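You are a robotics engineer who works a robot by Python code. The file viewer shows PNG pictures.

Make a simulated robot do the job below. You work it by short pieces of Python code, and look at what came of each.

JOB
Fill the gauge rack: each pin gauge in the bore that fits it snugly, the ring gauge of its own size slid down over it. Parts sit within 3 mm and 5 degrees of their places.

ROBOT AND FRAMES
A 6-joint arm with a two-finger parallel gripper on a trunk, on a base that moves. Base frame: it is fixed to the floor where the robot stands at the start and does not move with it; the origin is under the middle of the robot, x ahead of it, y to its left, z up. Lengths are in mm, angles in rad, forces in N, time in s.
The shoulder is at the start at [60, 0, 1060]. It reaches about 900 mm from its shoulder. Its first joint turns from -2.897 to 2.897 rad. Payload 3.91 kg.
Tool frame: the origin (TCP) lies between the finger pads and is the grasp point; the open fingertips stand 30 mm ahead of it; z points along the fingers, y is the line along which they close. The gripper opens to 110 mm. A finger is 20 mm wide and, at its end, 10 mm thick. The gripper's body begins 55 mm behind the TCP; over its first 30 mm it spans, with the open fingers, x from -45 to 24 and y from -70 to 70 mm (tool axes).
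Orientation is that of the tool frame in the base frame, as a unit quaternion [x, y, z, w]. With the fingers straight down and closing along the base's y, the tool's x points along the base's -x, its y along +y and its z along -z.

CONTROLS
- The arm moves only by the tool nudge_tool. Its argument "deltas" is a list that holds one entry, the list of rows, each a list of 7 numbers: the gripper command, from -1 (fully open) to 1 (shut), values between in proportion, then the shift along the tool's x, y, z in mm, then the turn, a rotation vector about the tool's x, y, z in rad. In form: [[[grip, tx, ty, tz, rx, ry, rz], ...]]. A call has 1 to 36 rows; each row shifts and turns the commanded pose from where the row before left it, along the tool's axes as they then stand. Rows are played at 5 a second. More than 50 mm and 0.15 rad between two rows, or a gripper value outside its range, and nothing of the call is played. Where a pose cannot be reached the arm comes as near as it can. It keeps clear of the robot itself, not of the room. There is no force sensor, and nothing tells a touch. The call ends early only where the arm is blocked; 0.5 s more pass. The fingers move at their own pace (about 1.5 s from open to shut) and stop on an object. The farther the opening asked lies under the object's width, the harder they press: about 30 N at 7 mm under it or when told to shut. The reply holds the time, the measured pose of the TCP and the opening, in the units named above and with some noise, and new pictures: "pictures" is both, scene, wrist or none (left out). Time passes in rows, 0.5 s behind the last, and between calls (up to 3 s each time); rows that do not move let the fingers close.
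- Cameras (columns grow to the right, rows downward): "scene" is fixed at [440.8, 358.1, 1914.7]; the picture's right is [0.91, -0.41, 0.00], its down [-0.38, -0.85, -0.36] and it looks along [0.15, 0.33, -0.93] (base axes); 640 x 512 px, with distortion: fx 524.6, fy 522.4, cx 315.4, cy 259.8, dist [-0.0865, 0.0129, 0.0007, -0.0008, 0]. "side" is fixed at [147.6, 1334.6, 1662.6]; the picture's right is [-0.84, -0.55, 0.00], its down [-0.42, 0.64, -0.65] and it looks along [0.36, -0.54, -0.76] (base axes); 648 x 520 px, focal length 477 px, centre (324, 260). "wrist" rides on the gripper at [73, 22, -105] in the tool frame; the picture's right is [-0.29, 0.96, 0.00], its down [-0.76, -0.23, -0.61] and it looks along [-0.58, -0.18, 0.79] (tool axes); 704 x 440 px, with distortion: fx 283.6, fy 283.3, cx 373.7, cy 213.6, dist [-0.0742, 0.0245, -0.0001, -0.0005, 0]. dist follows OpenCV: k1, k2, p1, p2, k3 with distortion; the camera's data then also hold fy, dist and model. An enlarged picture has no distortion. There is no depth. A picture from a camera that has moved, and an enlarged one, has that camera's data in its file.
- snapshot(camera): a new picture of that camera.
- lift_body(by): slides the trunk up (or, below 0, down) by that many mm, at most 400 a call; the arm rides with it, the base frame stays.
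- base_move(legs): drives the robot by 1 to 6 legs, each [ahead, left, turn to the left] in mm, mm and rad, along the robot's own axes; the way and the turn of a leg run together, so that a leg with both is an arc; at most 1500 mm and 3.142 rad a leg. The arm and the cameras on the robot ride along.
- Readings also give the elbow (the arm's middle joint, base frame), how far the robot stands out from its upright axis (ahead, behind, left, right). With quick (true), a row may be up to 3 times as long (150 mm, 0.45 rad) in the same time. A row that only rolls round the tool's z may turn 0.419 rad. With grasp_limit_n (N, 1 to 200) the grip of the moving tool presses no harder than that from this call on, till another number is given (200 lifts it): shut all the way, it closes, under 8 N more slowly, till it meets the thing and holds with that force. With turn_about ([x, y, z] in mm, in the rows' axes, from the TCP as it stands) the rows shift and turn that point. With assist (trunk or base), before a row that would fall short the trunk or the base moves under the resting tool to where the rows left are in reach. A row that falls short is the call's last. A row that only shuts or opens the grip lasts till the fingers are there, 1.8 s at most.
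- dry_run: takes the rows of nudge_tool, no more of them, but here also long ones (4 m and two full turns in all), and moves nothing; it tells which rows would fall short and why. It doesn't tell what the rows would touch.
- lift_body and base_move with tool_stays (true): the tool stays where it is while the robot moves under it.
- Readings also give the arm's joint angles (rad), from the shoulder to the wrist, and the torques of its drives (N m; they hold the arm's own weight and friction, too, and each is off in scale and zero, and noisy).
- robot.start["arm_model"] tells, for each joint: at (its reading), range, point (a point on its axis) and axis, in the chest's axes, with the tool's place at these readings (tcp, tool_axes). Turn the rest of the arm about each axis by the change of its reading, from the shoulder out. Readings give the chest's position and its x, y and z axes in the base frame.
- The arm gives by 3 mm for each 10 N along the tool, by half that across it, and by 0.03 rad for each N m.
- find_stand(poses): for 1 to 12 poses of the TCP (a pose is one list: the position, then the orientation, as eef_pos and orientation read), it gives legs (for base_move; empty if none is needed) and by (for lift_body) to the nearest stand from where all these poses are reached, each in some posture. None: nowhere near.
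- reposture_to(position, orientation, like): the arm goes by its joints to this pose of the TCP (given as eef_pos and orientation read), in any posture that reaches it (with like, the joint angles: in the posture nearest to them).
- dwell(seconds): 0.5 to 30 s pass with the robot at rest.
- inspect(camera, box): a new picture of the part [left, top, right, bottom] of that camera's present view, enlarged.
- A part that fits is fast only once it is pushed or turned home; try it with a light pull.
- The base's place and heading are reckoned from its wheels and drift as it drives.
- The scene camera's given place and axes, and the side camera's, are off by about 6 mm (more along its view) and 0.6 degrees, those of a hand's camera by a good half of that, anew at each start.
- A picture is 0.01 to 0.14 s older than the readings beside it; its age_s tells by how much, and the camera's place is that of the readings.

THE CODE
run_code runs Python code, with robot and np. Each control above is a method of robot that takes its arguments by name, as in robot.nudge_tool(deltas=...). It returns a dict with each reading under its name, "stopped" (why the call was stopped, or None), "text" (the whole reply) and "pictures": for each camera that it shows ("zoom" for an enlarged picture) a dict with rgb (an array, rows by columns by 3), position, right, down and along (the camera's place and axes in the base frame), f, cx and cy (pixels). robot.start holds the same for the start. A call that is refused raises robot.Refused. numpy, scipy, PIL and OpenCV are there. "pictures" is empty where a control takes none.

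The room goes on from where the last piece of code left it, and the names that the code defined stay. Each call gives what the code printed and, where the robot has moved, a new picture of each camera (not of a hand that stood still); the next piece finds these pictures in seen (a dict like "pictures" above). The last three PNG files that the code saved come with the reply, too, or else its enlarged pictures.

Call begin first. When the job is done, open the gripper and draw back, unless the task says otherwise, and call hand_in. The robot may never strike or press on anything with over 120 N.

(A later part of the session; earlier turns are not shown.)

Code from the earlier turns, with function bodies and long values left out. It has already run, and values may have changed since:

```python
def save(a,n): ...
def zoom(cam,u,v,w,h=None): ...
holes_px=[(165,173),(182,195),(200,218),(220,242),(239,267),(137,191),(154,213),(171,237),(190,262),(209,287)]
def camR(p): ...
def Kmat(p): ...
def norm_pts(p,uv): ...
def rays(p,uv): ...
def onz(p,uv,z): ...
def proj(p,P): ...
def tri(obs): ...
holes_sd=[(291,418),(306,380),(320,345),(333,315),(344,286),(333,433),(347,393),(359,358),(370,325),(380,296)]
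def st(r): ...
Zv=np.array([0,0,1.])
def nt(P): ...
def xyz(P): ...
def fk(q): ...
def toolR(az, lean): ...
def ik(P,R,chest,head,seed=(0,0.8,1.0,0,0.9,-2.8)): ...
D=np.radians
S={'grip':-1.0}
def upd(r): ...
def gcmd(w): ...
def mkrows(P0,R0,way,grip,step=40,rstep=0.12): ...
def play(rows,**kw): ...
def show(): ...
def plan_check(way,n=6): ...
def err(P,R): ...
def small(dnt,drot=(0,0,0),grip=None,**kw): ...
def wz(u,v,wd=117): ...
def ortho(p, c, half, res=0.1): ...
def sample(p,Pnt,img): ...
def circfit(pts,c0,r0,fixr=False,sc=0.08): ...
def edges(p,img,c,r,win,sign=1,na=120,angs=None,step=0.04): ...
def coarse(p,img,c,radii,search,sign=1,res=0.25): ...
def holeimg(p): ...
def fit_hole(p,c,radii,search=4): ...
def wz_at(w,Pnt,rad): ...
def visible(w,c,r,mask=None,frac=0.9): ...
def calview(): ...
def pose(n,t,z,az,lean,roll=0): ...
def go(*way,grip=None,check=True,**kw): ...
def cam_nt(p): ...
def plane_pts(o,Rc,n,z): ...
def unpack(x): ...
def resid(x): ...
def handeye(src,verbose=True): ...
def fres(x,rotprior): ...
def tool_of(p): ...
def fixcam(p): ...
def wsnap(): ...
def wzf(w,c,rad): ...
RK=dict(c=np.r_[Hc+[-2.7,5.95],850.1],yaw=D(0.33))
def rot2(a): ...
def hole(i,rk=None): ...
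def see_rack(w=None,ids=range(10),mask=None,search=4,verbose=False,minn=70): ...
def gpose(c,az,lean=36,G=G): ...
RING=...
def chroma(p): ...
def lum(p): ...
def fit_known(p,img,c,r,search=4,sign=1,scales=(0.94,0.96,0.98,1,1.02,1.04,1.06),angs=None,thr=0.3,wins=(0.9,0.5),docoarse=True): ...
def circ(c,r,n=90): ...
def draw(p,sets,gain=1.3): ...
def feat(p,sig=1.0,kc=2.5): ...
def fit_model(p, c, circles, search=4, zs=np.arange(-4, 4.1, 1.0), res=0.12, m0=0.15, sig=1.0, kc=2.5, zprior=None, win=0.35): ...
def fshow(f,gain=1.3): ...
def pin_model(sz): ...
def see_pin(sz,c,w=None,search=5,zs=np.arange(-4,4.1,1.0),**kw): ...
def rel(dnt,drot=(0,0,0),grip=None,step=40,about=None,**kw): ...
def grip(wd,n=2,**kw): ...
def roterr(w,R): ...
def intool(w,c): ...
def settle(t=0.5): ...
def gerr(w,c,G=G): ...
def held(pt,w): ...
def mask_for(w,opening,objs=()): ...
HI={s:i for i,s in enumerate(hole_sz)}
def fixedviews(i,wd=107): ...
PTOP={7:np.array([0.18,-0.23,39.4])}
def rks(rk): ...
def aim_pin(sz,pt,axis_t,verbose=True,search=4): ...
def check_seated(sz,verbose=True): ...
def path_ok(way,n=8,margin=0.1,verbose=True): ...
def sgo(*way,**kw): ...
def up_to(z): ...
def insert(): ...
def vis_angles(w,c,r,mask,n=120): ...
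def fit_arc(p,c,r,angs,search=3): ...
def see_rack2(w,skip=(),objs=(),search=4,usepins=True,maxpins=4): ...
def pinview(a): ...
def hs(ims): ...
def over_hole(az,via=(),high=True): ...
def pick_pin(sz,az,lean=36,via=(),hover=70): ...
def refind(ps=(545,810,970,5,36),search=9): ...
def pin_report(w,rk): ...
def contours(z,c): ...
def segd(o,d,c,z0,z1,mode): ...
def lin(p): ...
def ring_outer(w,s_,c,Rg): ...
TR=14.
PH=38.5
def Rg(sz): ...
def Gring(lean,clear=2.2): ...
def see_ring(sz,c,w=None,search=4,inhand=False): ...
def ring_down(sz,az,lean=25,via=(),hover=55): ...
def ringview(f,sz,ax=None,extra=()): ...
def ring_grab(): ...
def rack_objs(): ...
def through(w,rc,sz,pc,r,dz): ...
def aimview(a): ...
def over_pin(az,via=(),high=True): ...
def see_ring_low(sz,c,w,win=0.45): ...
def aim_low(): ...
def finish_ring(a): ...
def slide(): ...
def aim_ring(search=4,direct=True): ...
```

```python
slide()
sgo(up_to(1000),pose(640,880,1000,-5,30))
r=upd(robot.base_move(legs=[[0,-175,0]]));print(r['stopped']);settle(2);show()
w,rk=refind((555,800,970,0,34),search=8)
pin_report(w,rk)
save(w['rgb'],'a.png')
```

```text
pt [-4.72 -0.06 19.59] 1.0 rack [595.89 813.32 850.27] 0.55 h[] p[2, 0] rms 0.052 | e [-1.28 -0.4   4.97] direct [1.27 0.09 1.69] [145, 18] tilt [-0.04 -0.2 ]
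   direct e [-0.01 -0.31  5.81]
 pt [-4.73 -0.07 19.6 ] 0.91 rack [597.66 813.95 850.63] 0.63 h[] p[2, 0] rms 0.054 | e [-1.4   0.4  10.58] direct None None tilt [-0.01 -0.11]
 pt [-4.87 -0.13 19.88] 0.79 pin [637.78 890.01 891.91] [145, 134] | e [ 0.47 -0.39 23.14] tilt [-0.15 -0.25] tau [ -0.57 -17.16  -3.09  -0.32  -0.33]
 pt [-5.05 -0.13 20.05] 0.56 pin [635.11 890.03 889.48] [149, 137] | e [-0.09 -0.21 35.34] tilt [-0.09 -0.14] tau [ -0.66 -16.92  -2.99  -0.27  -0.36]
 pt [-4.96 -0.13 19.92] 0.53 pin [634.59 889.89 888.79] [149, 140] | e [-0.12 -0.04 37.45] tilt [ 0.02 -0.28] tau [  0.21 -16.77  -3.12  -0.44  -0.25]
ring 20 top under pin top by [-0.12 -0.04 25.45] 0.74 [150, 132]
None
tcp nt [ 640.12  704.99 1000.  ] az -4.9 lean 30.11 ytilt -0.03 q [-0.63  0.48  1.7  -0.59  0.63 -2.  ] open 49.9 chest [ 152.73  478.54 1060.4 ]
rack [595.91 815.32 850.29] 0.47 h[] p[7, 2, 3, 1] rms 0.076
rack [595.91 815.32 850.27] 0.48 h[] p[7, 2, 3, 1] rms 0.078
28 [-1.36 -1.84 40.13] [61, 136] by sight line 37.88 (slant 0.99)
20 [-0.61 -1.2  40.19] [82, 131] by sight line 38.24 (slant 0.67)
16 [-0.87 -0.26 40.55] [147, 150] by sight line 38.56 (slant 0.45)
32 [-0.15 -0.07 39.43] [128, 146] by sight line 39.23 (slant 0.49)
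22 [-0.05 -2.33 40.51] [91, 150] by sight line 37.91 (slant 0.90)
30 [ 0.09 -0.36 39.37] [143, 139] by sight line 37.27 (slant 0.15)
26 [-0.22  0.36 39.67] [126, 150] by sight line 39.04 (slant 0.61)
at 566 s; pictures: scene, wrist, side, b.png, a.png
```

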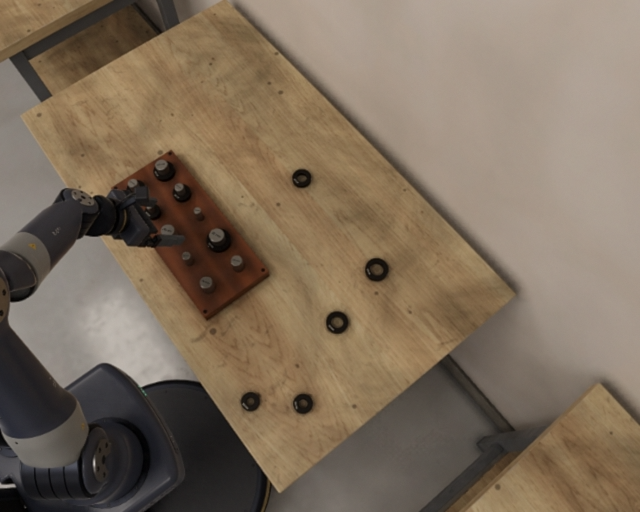

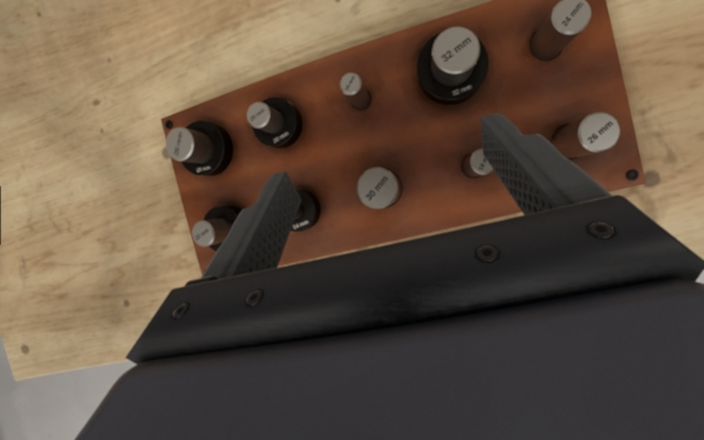

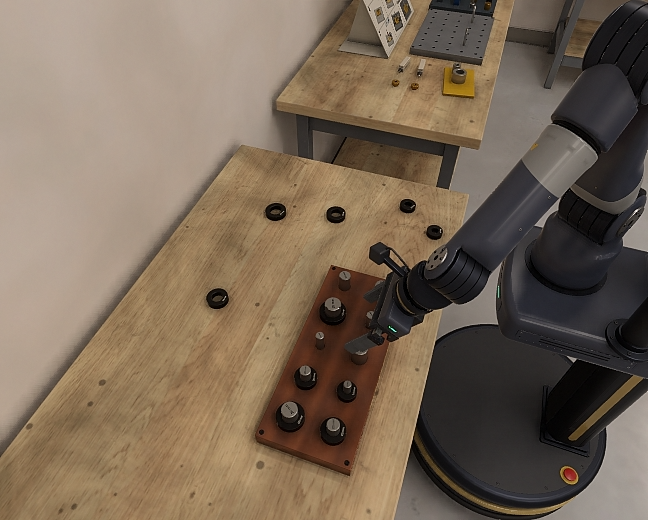

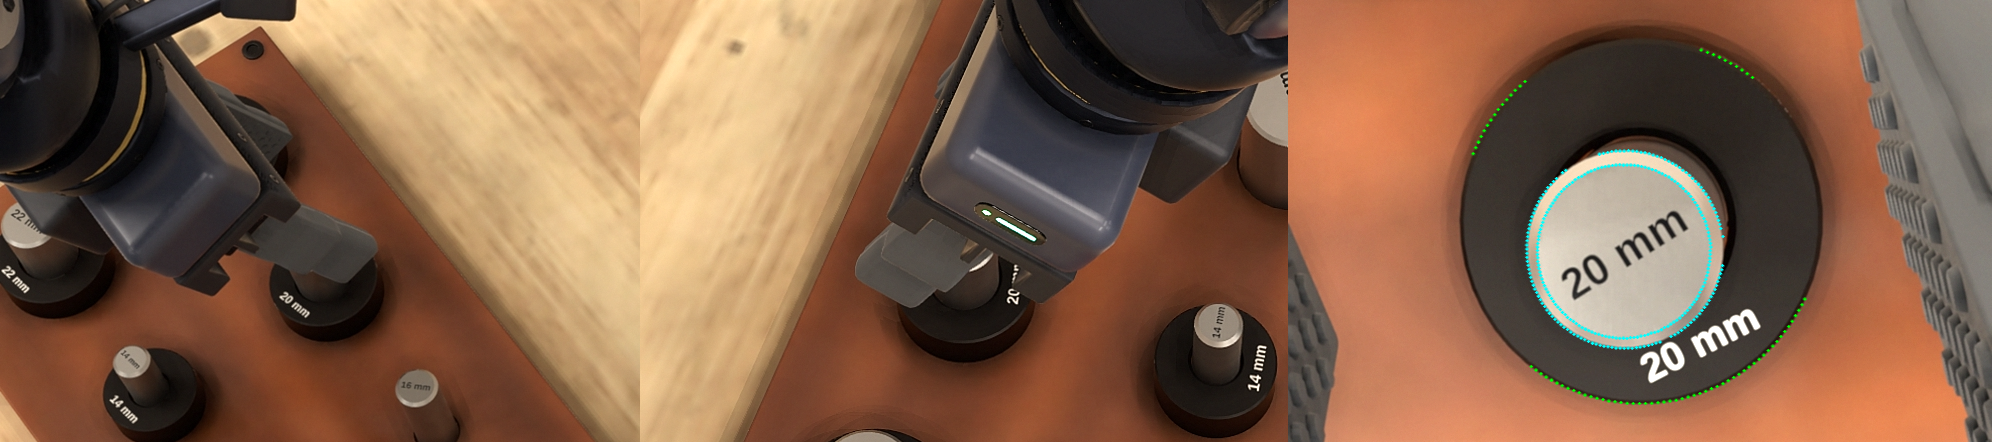

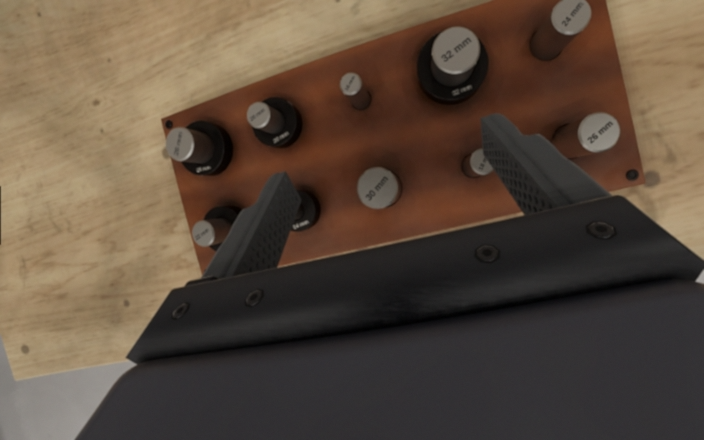

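```python
f=ring_down(24,3,lean=27)
save(ring_grab(),'c.png')
over_pin(2)
```

```text
hover [886.82 769.52 833.35] 0.97 [ -3.78   6.14 -52.46] table est [890.   764.01 839.  ]
near [888.48 767.98 832.88] 0.86 [  0.15   0.34 -18.  ]
at [888.13 768.89 834.04] 0.94 [ 0.63  0.06 -2.47] [-0.23  0.03 -0.01]
at [888.02 768.4  833.07] 0.94 [-0.24 -0.79 -0.25] [-0.21 -0.03 -0.04]
gripped [-3.29  0.   19.98] 0.86 opening 44.9
lifted [-4.89  1.64 25.12] 0.16 opening 0.1
Traceback (most recent call last):
  File "code64", line 3, in <module>
    save(ring_grab(),'c.png')
         ~~~~~~~~~^^
  File "code53", line 14, in ring_grab
    S.update(pt=pt2);assert np.linalg.norm(pt2-pt)<2.5
                            ^^^^^^^^^^^^^^^^^^^^^^^^^^
AssertionError
at 580 s; pictures: scene, wrist, side, 1962_zoom.png, 1969_zoom.png, 1974_zoom.png
```

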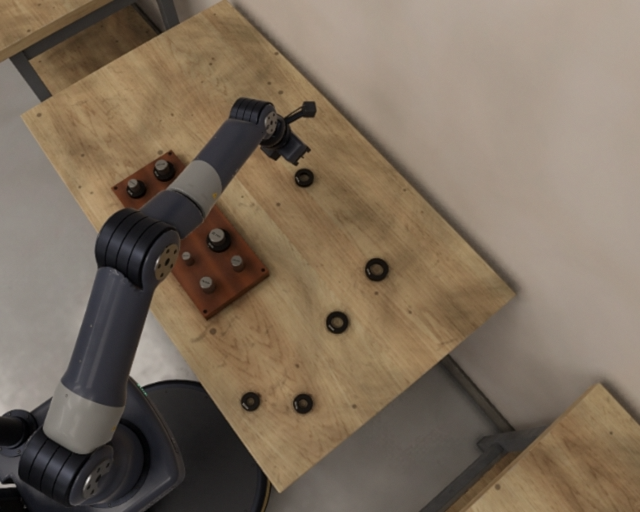

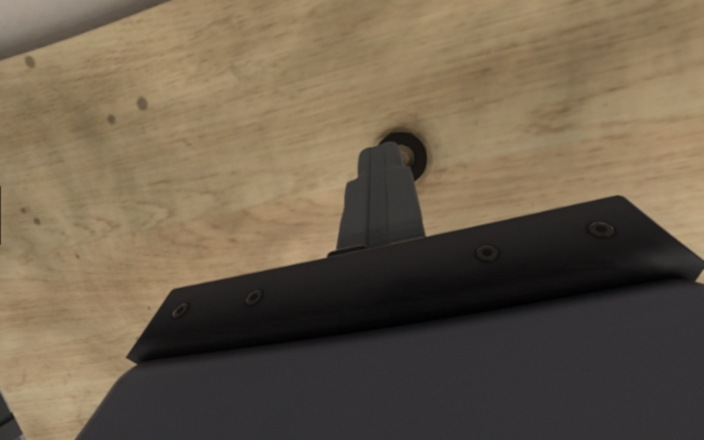

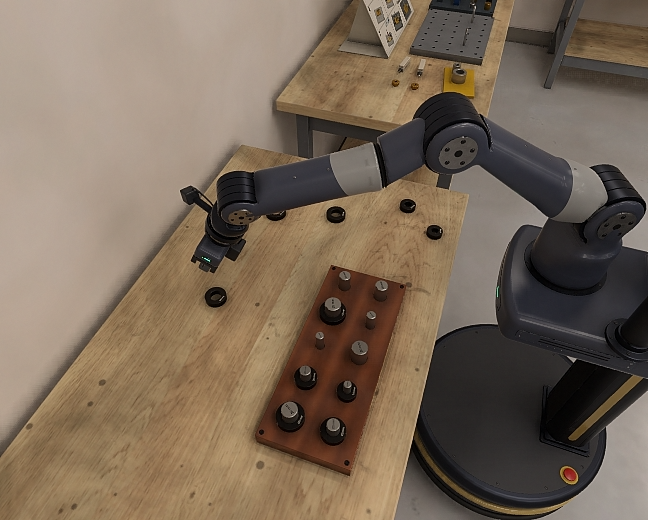

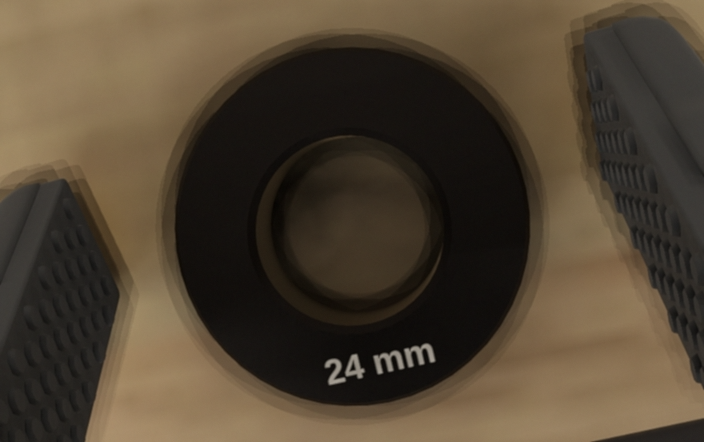

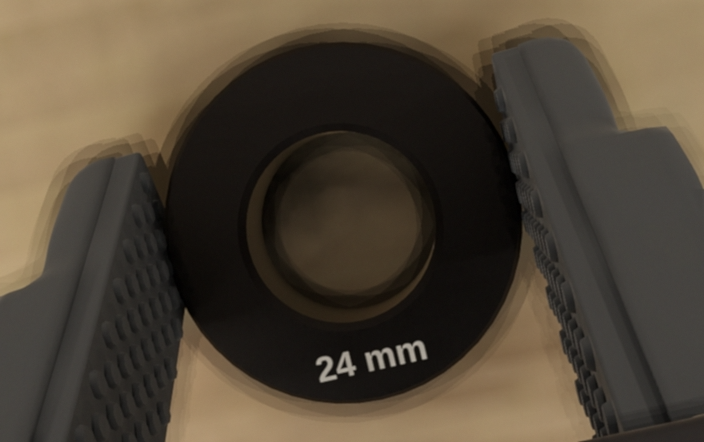

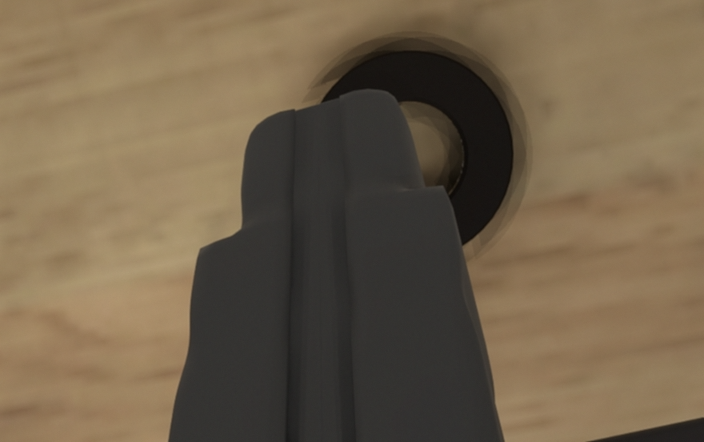

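```python
grip(2*Rg(24)+22,3);settle()
f=see_ring(24,[890,768,833],search=9);print(f['c'],f['frac']);save(fshow(f,2),'c.png')
RING[24]=f['c'].copy()
def Gring(lean,clear=1.6):
    L=D(lean);return np.array([-10,0,30.])+2.0*np.array([np.cos(L),0,np.sin(L)])+(TR-clear)*np.array([np.sin(L),0,-np.cos(L)])
f=ring_down(24,3,lean=25);save(fshow(f,2),'a.png');show()
```

```text
[892.21 766.82 833.87] 0.9666666666666667
hover [891.56 766.35 832.52] 0.97 [  2.23  -0.37 -55.16] table est [892.21 766.82 833.87]
near [891.19 766.16 833.32] 0.86 [  0.36   0.24 -18.93]
at [893.17 766.5  832.57] 0.91 [ 0.11  0.67 -1.39] [-0.07  0.13 -0.15]
at [893.65 765.45 833.88] 0.93 [ 0.66 -0.02 -0.1 ] [-0.11  0.09 -0.03]
tcp nt [887.6  766.81 851.6 ] az 2.9 lean 25.12 ytilt 0.01 q [-0.45  1.32  0.59 -0.22  0.83 -2.63] open 67.1 chest [ 154.34  478.76 1060.7 ]
at 588 s; pictures: scene, wrist, side, c.png, a.png
```

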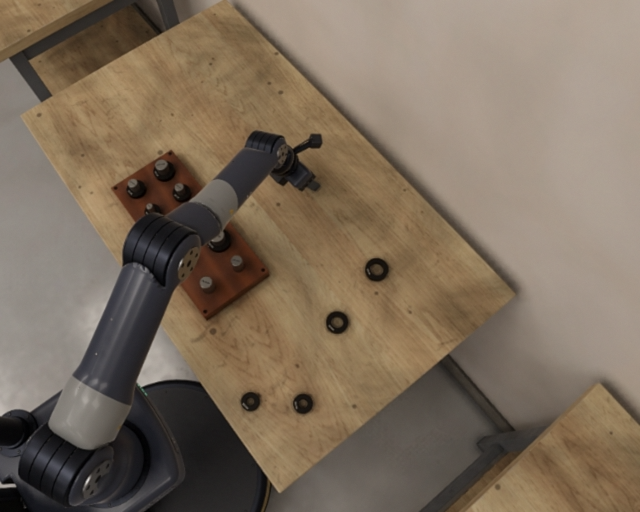

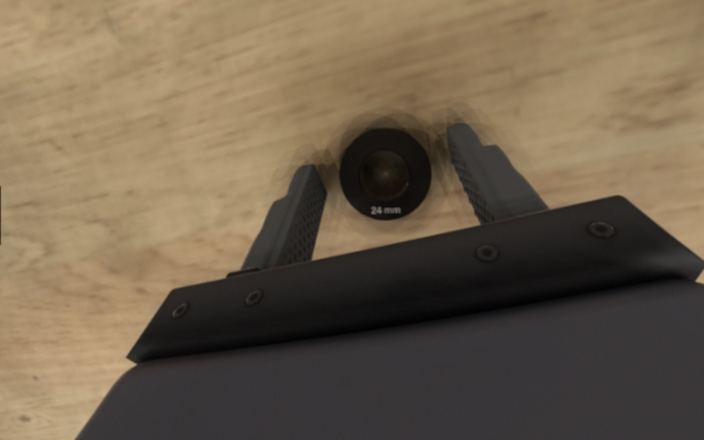

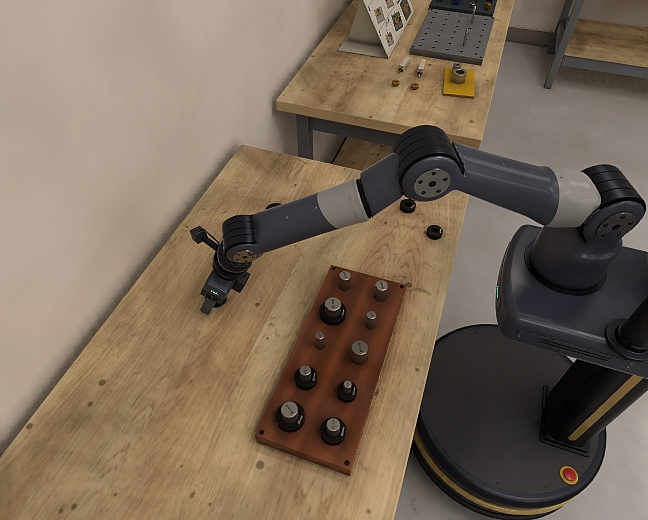

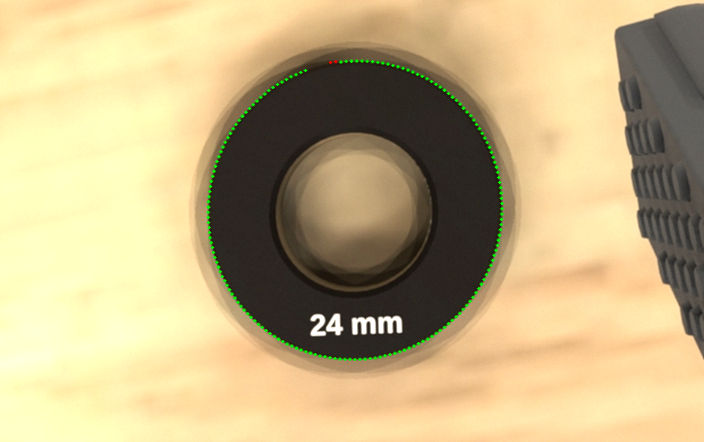

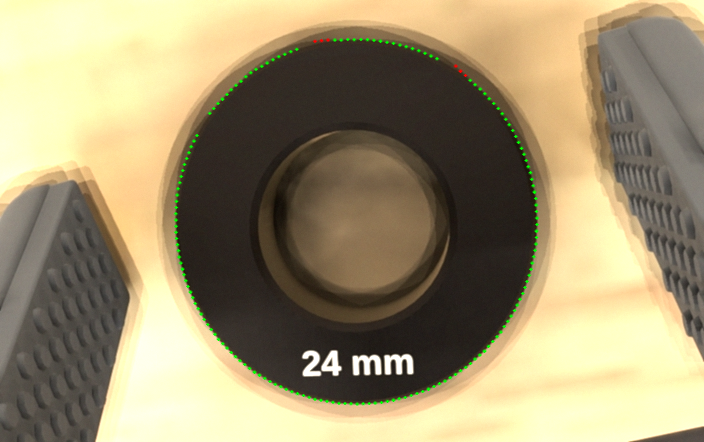

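```python
def ring_check(tag,tol=1.2):
    sz=S['sz'];w=wsnap()
    assert abs(S['open']-2*Rg(sz))<3,('lost',S['open'])
    f=see_ring(sz,held(S['pt'],w),w,search=3,inhand=True);pt2=intool(w,f['c']);print(tag,pt2,round(f['frac'],2),'opening',S['open'])
    d=np.linalg.norm(pt2-S['pt']);S['pt']=pt2;S['view']=ringview(f,sz,nt(w['Rt']@S['axis_t']))
    assert d<tol,d
def ring_close():
    sz,f=S['sz'],S['f'];p0=intool(f['p'],f['c'])
    grip(2*Rg(sz)+5);settle();w=wsnap();axis_t=w['Rt'].T@Zv*[1,0,1];axis_t/=np.linalg.norm(axis_t)
    grip(None,4);settle(1);S.update(pt=p0,axis_t=axis_t);ring_check('gripped',2)
    rel([0,0,3],step=1.5);settle();ring_check('3 up')
    rel([0,0,5],step=2.5);settle(3);ring_check('8 up')
    rel([0,0,10],step=4);settle(2);ring_check('18 up')
ring_close();save(S['view'],'a.png')
```

```text
gripped [-1.99 -0.02 19.55] 0.89 opening 44.9
3 up [-1.99 -0.02 19.56] 0.82 opening 44.9
8 up [-2.02 -0.03 19.58] 1.0 opening 44.9
18 up [-2.06 -0.03 19.65] 1.0 opening 44.9
at 600 s; pictures: scene, wrist, side, a.png
```

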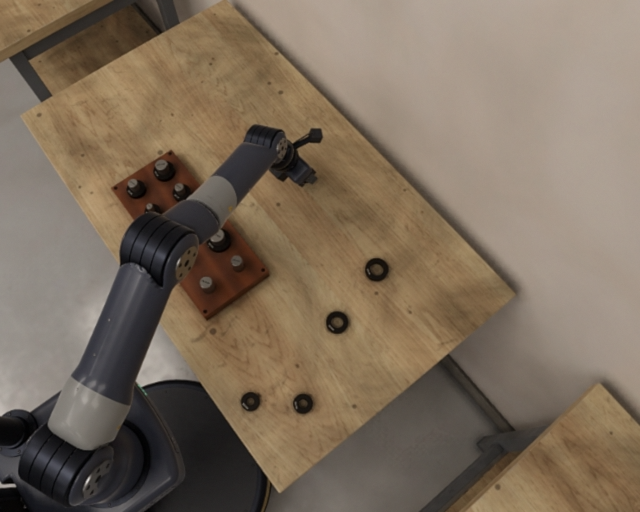

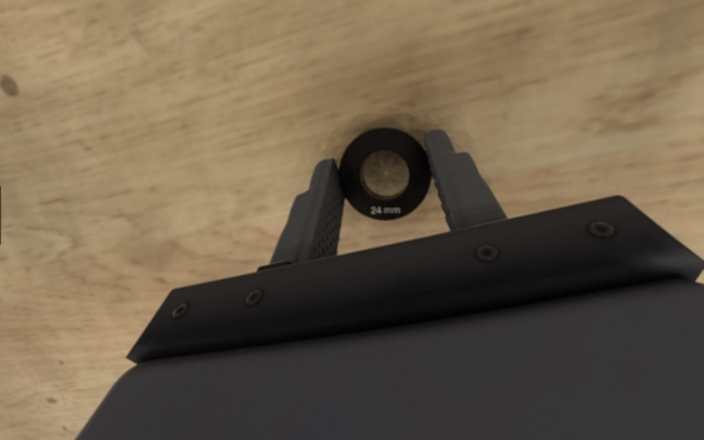

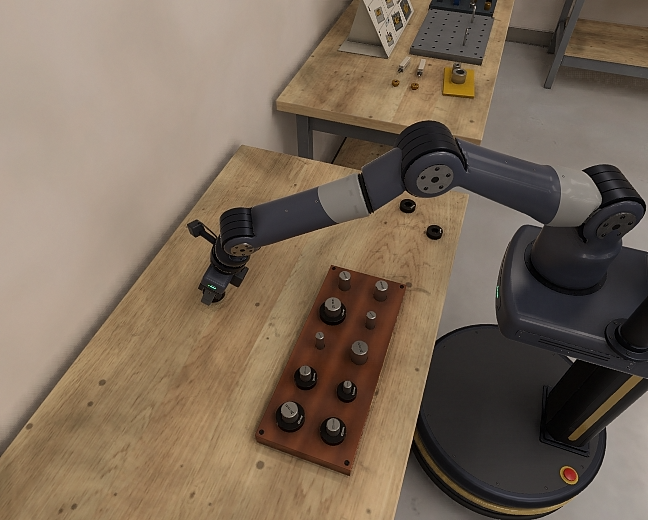

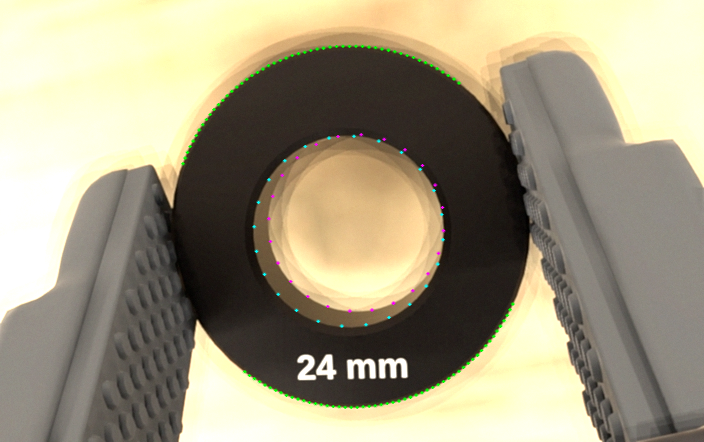

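```python
def over_pin(az,via=(),step=12):
    sz,pt,axis_t,lean=S['sz'],S['pt'],S['axis_t'],S['lean'];i=HI[sz];pc=hole(i)+PTOP[i]
    way=list(via)+[gpose(pc+[0,0,TR+18],az,lean,G=pt)]
    assert path_ok(way+[gpose(pc+[0,0,TR-PH],az,lean,G=pt)])
    for wp in way:
        go(wp,step=step,rstep=0.05);settle();ring_check('carried',1.5)
    pt=S['pt']
    a=aim_ring(search=6);pt=S['pt']=a['pt']
    assert np.linalg.norm(a['e'][:2])<9 and abs(a['e'][2]+18)<7 and len(a['rk']['pins'])>=1
    RK['c']=0.5*(RK['c']+a['rk']['c'])
    rel(a['e']+[0,0,4.5],np.cross(a['ax'],Zv)*0.8,about=pt-TR*axis_t,step=5);settle()
    for k in range(4):
        a=aim_ring();S['pt']=a['pt']
        if np.linalg.norm(a['e'][:2])<0.6 or k==3: break
        rel(a['e']*[0.7,0.7,0]);settle()
    S['a']=a
    zz=[zoom(cam,hp[i][0],hp[i][1]-12,107) for cam,hp in (('scene',holes_px),('side',holes_sd))]
    save(hs([np.clip(z['rgb']*1.5,0,255) for z in zz]+[aimview(a)]),'a.png')
def rp(n,t,z,az): return gpose([n,t,z],az,S['lean'],G=S['pt'])
over_pin(2,via=[rp(810,670,853,0),rp(770,662,926,0)])
```

```text
carried [-2.08 -0.05 19.74] 1.0 opening 44.9
carried [-2.16 -0.07 19.86] 1.0 opening 44.9
carried [-2.02 -0.06 19.6 ] 1.0 opening 44.9
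 pt [-2.03 -0.05 19.6 ] 1.0 rack [597.46 815.61 851.36] 0.62 h[] p[3, 2, 1, 0, 5] rms 0.114 | e [  3.42  -0.32 -17.98] direct [-0.13  0.03 -0.  ] [83, 73] tilt [ 0.27 -0.29]
   direct e [  3.29  -0.29 -17.98]
 pt [-2.03 -0.02 19.65] 1.0 rack [596.39 815.64 849.83] 0.44 h[] p[3, 2, 1, 6, 5] rms 0.123 | e [-0.82 -0.88 -4.81] direct [ 0.03  0.01 -0.01] [105, 66] tilt [-0.01  0.19]
   direct e [-0.78 -0.87 -4.81]
 pt [-2.02 -0.03 19.65] 1.0 rack [596.26 816.7  851.42] 0.52 h[] p[3, 2, 1, 6, 5] rms 0.114 | e [ 0.12 -0.02 -4.16] direct [ 0.03  0.29 -1.04] [129, 78] tilt [-0.05  0.06]
   direct e [ 0.15  0.27 -4.68]
at 611 s; pictures: scene, wrist, side, a.png
```

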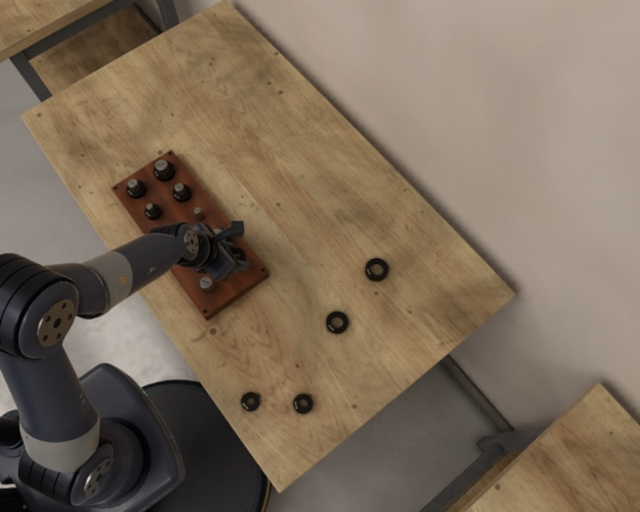

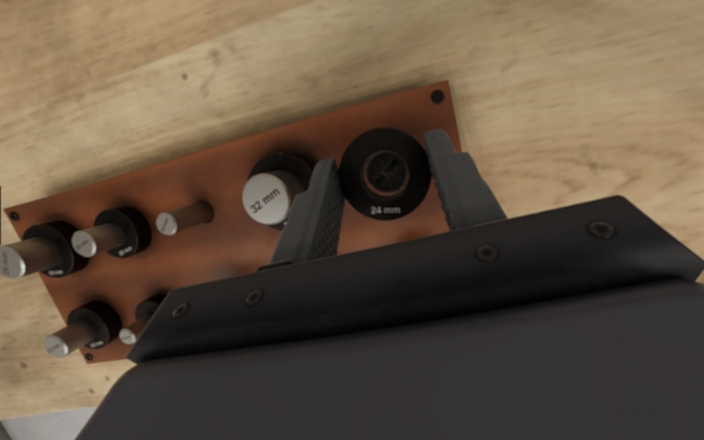

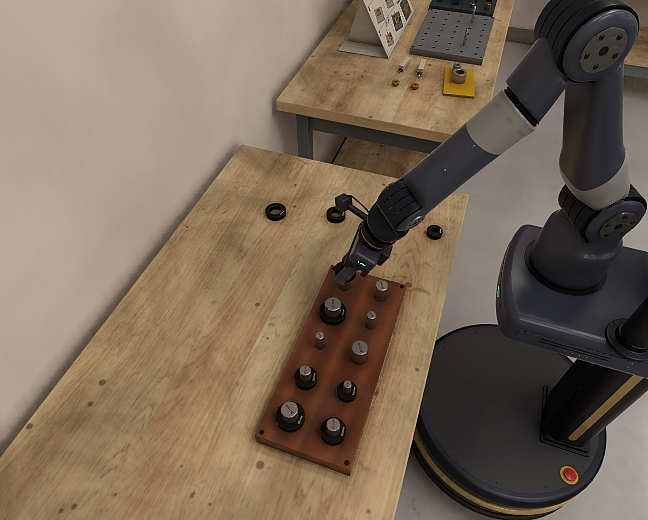

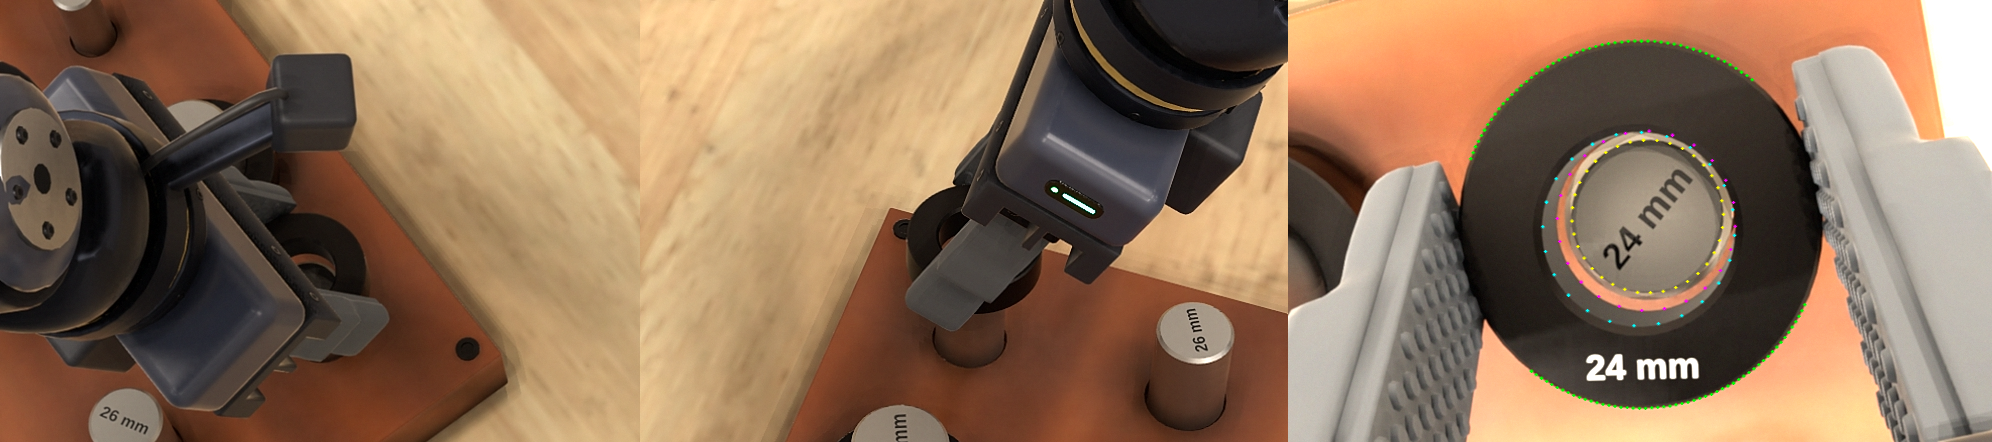

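```python
slide()
f=ring_down(30,-22,lean=25)
ring_close()
over_pin(0,via=[rp(830,580,853,-15),rp(780,640,928,-10),rp(640,730,928,-5)])
```

```text
pt [-2.01 -0.02 19.62] 1.0 rack [596.08 814.85 850.55] 0.43 h[] p[3, 2, 1, 6, 5] rms 0.118 | e [0.46 0.51 4.46] direct [-0.23 -0.48  1.14] [150, 27] tilt [-0.    0.15]
   direct e [0.23 0.03 5.04]
 pt [-2.   -0.01 19.63] 0.95 rack [597.05 814.85 849.97] 0.51 h[] p[3, 2, 1, 6, 5] rms 0.127 | e [0.67 1.28 9.73] direct None None tilt [-0.07  0.22]
 pt [-2.06 -0.03 19.75] 0.79 pin [637.15 664.14 890.23] [149, 142] | e [ 0.05 -0.03 23.35] tilt [0.02 0.1 ] tau [ -0.38 -15.4   -2.56  -0.23  -0.22]
 pt [-1.95 -0.01 19.59] 0.56 pin [636.47 662.19 889.36] [150, 136] | e [-0.13  0.02 35.02] tilt [0.06 0.23] tau [ -0.58 -16.14  -2.52  -0.24  -0.34]
 pt [-1.85  0.   19.48] 0.58 pin [637.33 663.66 889.78] [150, 138] | e [-0.01  0.09 38.43] tilt [-0.12  0.08] tau [ -0.62 -14.87  -1.81  -0.21  -0.16]
ring 24 top under pin top by [ 0.08  0.1  24.87] 0.69 [150, 124]
hover [878.35 480.34 833.24] 0.97 [ -0.41   2.21 -56.76] table est [877.95 477.32 839.  ]
near [878.14 480.44 832.93] 0.96 [ -0.14   1.01 -18.75]
at [877.75 480.26 832.94] 0.96 [ 0.6  -0.9  -2.01] [-0.21  0.17  0.05]
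at [877.73 479.86 834.27] 0.97 [-0.47  0.31 -0.07] [-0.22  0.26  0.06]
gripped [-3.55 -0.05 19.58] 0.88 opening 50.6
3 up [-3.55 -0.05 19.56] 0.86 opening 50.6
8 up [-3.56 -0.05 19.59] 0.99 opening 50.6
18 up [-3.61 -0.07 19.65] 1.0 opening 50.6
carried [-3.64 -0.02 19.74] 1.0 opening 50.6
carried [-3.71 -0.06 19.85] 1.0 opening 50.6
carried [-3.59 -0.02 19.62] 1.0 opening 50.6
carried [-3.58 -0.07 19.63] 1.0 opening 50.6
 pt [-3.58 -0.06 19.63] 1.0 rack [596.42 815.25 850.14] 0.37 h[] p[8, 6, 2, 1, 9] rms 0.072 | e [  3.08   0.07 -17.86] direct [ 0.   -0.03 -0.01] [91, 81] tilt [ 0.12 -0.28]
   direct e [  3.08   0.04 -17.86]
 pt [-3.57 -0.05 19.6 ] 1.0 rack [597.17 814.86 850.23] 0.48 h[] p[8, 6, 2, 1, 5] rms 0.110 | e [-0.3  -0.66 -4.38] direct [-0.01  0.13 -0.02] [127, 78] tilt [ 0.15 -0.22]
   direct e [-0.31 -0.53 -4.39]
 pt [-3.57 -0.05 19.6 ] 1.0 rack [597.17 814.83 850.26] 0.48 h[] p[8, 6, 2, 1, 5] rms 0.111 | e [-0.31 -0.69 -4.45] direct [-0.02  0.14 -0.07] [126, 78] tilt [ 0.14 -0.22]
   direct e [-0.33 -0.54 -4.49]
 pt [-3.56 -0.06 19.58] 1.0 rack [597.25 814.95 849.16] 0.45 h[] p[8, 6, 2, 1, 5] rms 0.098 | e [ 0.47 -0.03 -4.4 ] direct [-0.03  0.09 -0.26] [131, 83] tilt [ 0.19 -0.27]
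   direct e [ 0.45  0.07 -4.53]
at 657 s; pictures: scene, wrist, side, b.png, a.png
```

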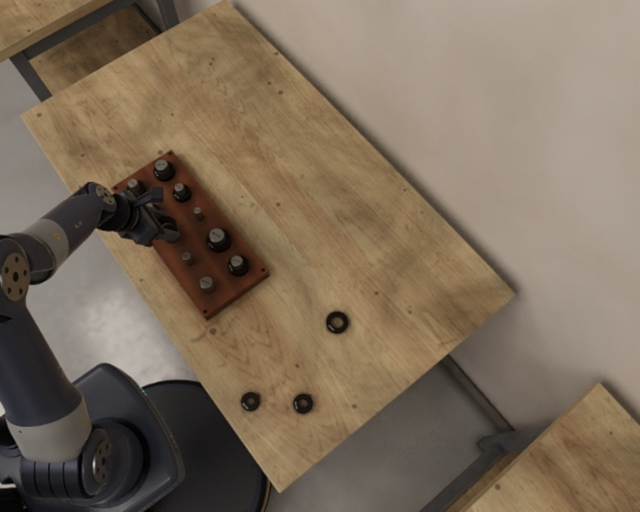

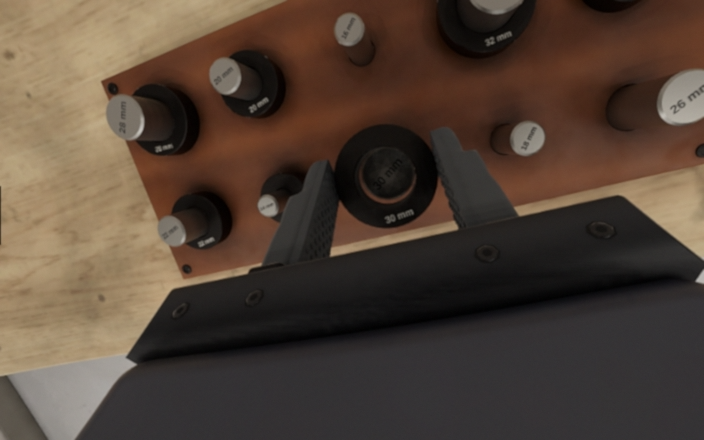

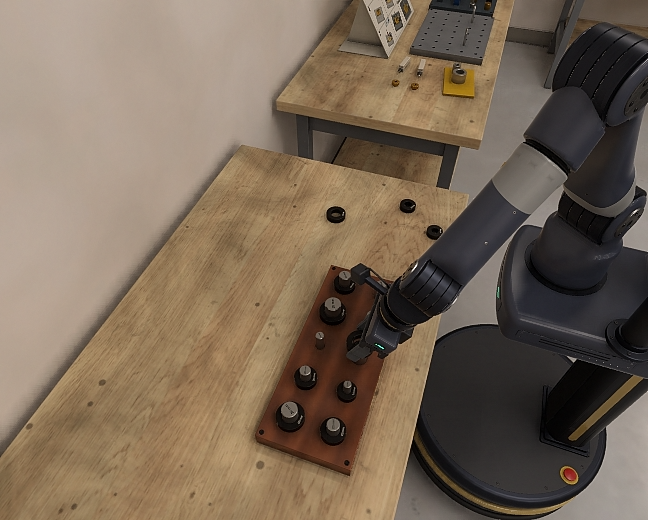

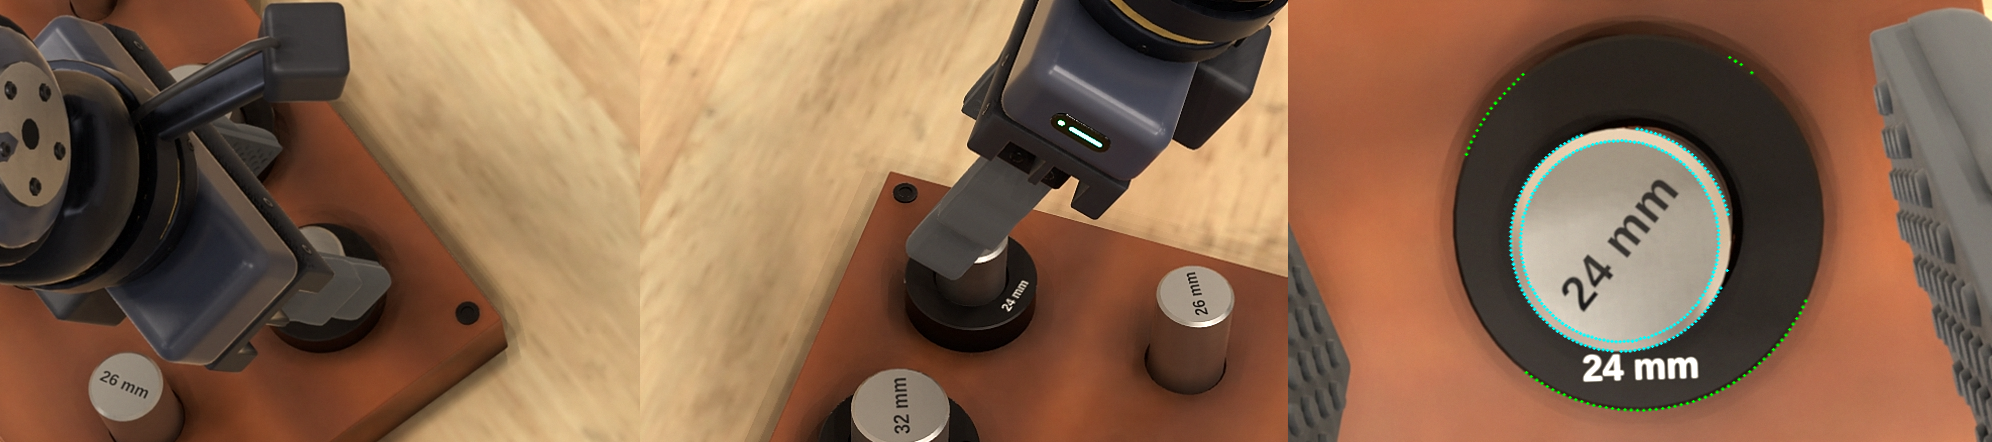

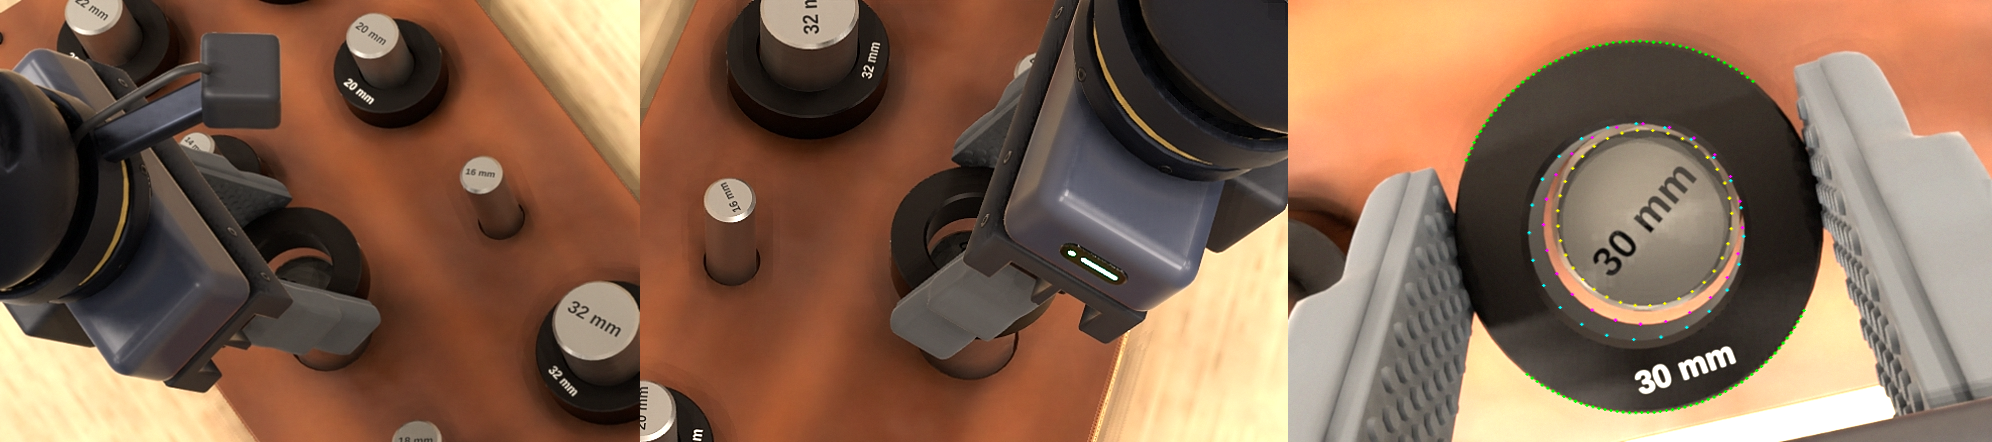

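```python
slide()
f=ring_down(26,-35,lean=25)
ring_close()
over_pin(-5,via=[rp(650,500,853,-30),rp(600,550,928,-22)])
```

```text
pt [-3.56 -0.05 19.62] 1.0 rack [597.3  815.76 850.08] 0.37 h[] p[8, 6, 2, 1, 5] rms 0.090 | e [-0.79  0.77  4.67] direct [ 0.71 -0.8   1.27] [150, 76] tilt [-0.01 -0.1 ]
   direct e [-0.08 -0.03  5.31]
 pt [-3.55 -0.04 19.65] 0.95 rack [596.76 814.79 849.88] 0.55 h[] p[8, 6, 1, 5, 0] rms 0.102 | e [-0.18  0.25 11.19] direct None None tilt [-0.22 -0.02]
 pt [-3.63 -0.08 19.84] 0.99 pin [556.67 812.98 890.31] [144, 144] | e [-0.18  0.06 23.72] tilt [-0.17 -0.09] tau [  0.46 -16.86  -2.71  -0.51   0.42]
 pt [-3.57 -0.08 19.77] 0.75 pin [558.1  814.46 890.29] [149, 141] | e [ 0.12  0.14 34.81] tilt [-0.2 -0.1] tau [ -0.19 -16.31  -1.77  -0.31   0.6 ]
 pt [-3.53 -0.09 19.65] 0.78 pin [557.32 814.99 890.85] [150, 139] | e [-0.05  0.12 38.27] tilt [ 0.05 -0.17] tau [  0.39 -15.65  -1.82  -0.36   0.61]
ring 30 top under pin top by [-0.13  0.16 24.94] 0.82 [148, 133]
hover [732.54 439.66 832.55] 1.0 [  2.38   3.77 -54.89] table est [732.36 437.6  839.  ]
near [733.55 439.27 832.56] 1.0 [ -0.07  -0.99 -18.29]
at [732.14 438.92 833.88] 0.98 [-1.04 -0.55 -1.59] [ 0.21 -0.02 -0.17]
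at [732.08 439.6  832.51] 0.98 [-0.07  0.46 -0.14] [ 0.04 -0.15 -0.12]
gripped [-2.57 -0.05 19.64] 0.94 opening 46.9
3 up [-2.58 -0.04 19.67] 0.94 opening 46.9
8 up [-2.6  -0.04 19.71] 1.0 opening 46.9
18 up [-2.65 -0.05 19.78] 1.0 opening 46.9
carried [-2.64 -0.05 19.84] 1.0 opening 46.9
Traceback (most recent call last):
  File "code69", line 5, in <module>
    over_pin(-5,via=[rp(650,500,853,-30),rp(600,550,928,-22)])
    ~~~~~~~~^^^^^^^^^^^^^^^^^^^^^^^^^^^^^^^^^^^^^^^^^^^^^^^^^^
  File "code67", line 7, in over_pin
    go(wp,step=step,rstep=0.05);settle();ring_check('carried',1.5)
                                         ~~~~~~~~~~^^^^^^^^^^^^^^^
  File "code66", line 4, in ring_check
    assert abs(S['open']-2*Rg(sz))<3,('lost',S['open'])
           ^^^^^^^^^^^^^^^^^^^^^^^^^
AssertionError: ('lost', 0.0)
at 693 s; pictures: scene, wrist, side, b.png
```

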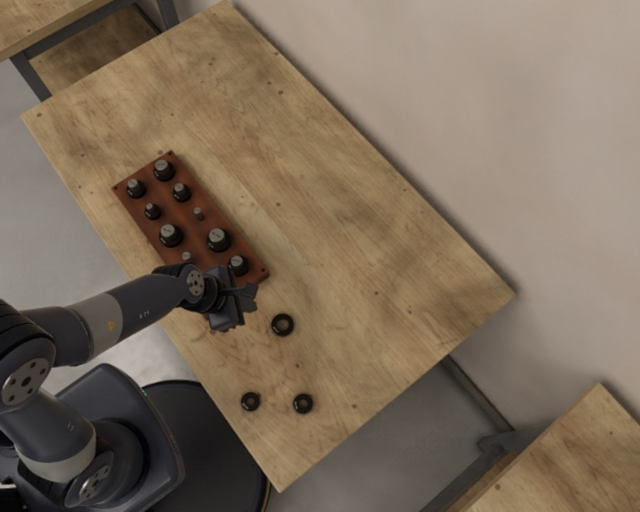

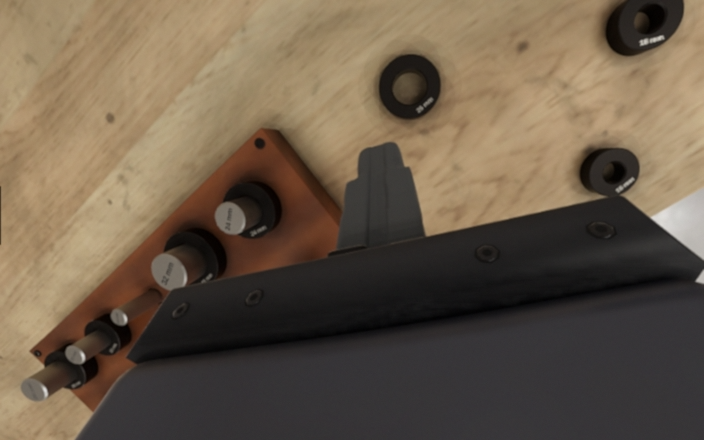

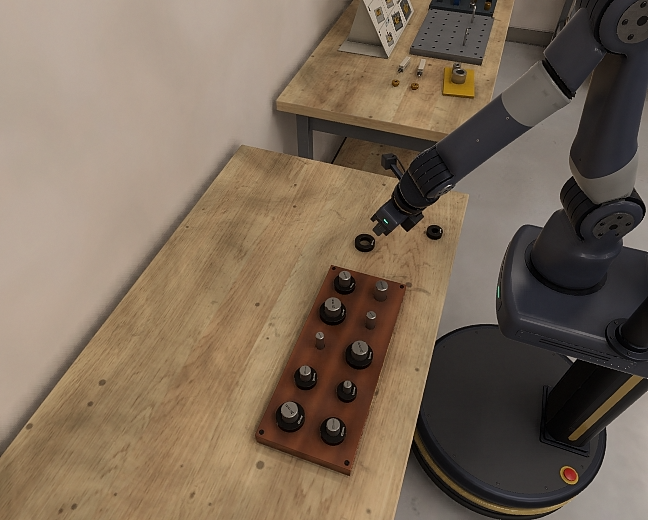

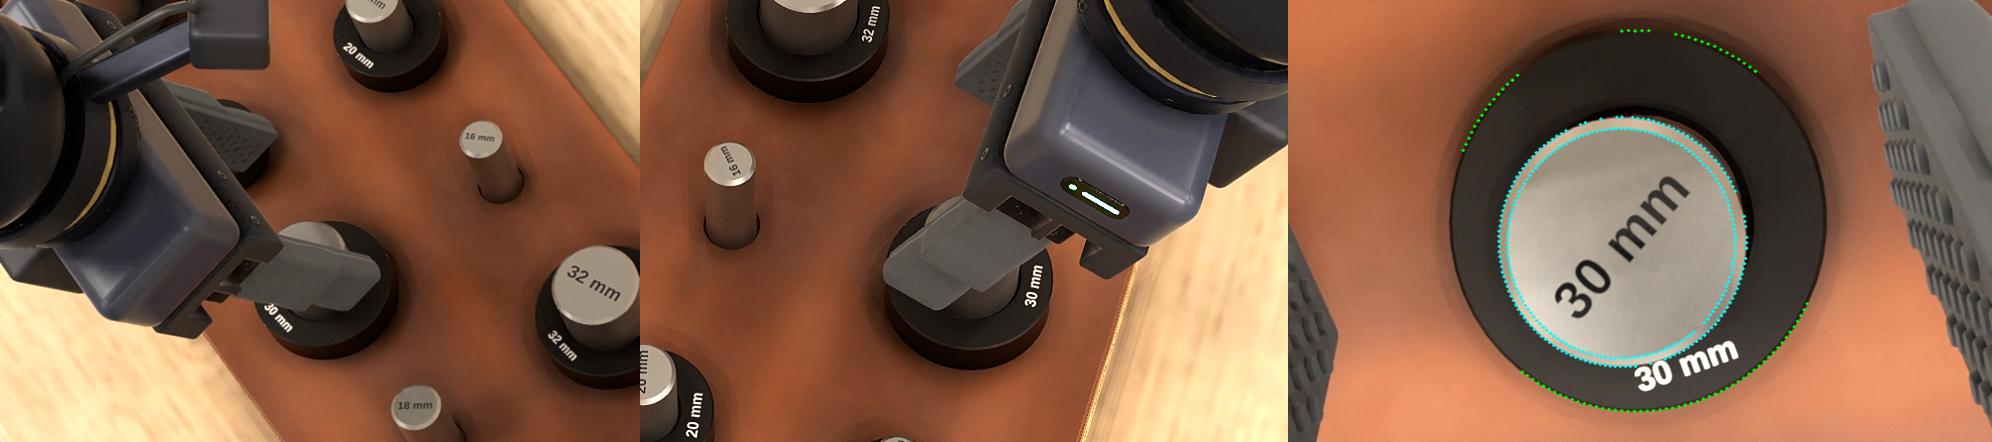

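```python
print(S['r']['text'])
LOG=[]
_upd=upd
def upd(r):
    LOG.append(r['text']);return _upd(r)
w=wsnap();c=nt(onz(w,(409,86),833))[0];print(c)
f=see_ring(26,c,w,search=6);print(f['c'],f['frac']);save(fshow(f,2),'c.png');RING[26]=np.r_[c[:2],833]
grip(2*Rg(26)+22,2)
f=ring_down(26,-30,lean=25);save(fshow(f,2),'a.png');show()
```

```text
t: 692.5
eef_pos: [438.1, 680.9, 947.6]
orientation: [0.973, -0.07, 0.217, 0.015]
opening: 0.0
joint angles: [-0.349, 0.412, 0.0, 2.011, -0.672, 0.476, -1.838]
joint torques: [-0.48, -11.1, -1.79, -2.73, -0.29, -0.2, -0.01]
elbow: [188.3, 581.3, 1406.3]
trunk travel left (down, up): [-500.0, 90.0]
robot x, y, heading: [34.3, 497.9, 0.254]
stands out: [468.0, 296.0, 296.0, 296.0]
chest position: [33.3, 501.0, 1060.1]
chest axes: [[0.9701, 0.2426, -0.0004], [-0.2426, 0.9701, -0.0007], [0.0002, 0.0008, 1.0]]
[638.78 506.75 833.  ]
[638.34 506.79 832.37] 1.0
hover [637.42 506.2  834.52] 1.0 [ -2.52   1.91 -53.97] table est [638.78 506.75 833.  ]
near [637.92 506.78 832.67] 1.0 [  0.83   0.37 -18.02]
at [638.68 504.75 832.93] 0.97 [-0.65 -0.88 -2.13] [ 0.27 -0.19 -0.03]
at [637.24 505.79 833.96] 0.98 [-0.57 -0.54  0.43] [-0.15  0.11 -0.09]
tcp nt [634.58 509.7  852.1 ] az -29.9 lean 24.93 ytilt -0.21 q [-0.21  0.74  1.92 -1.09  0.32 -1.38] open 69.3 chest [ 154.12  477.89 1060.1 ]
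at 700 s; pictures: scene, wrist, side, c.png, a.png
```

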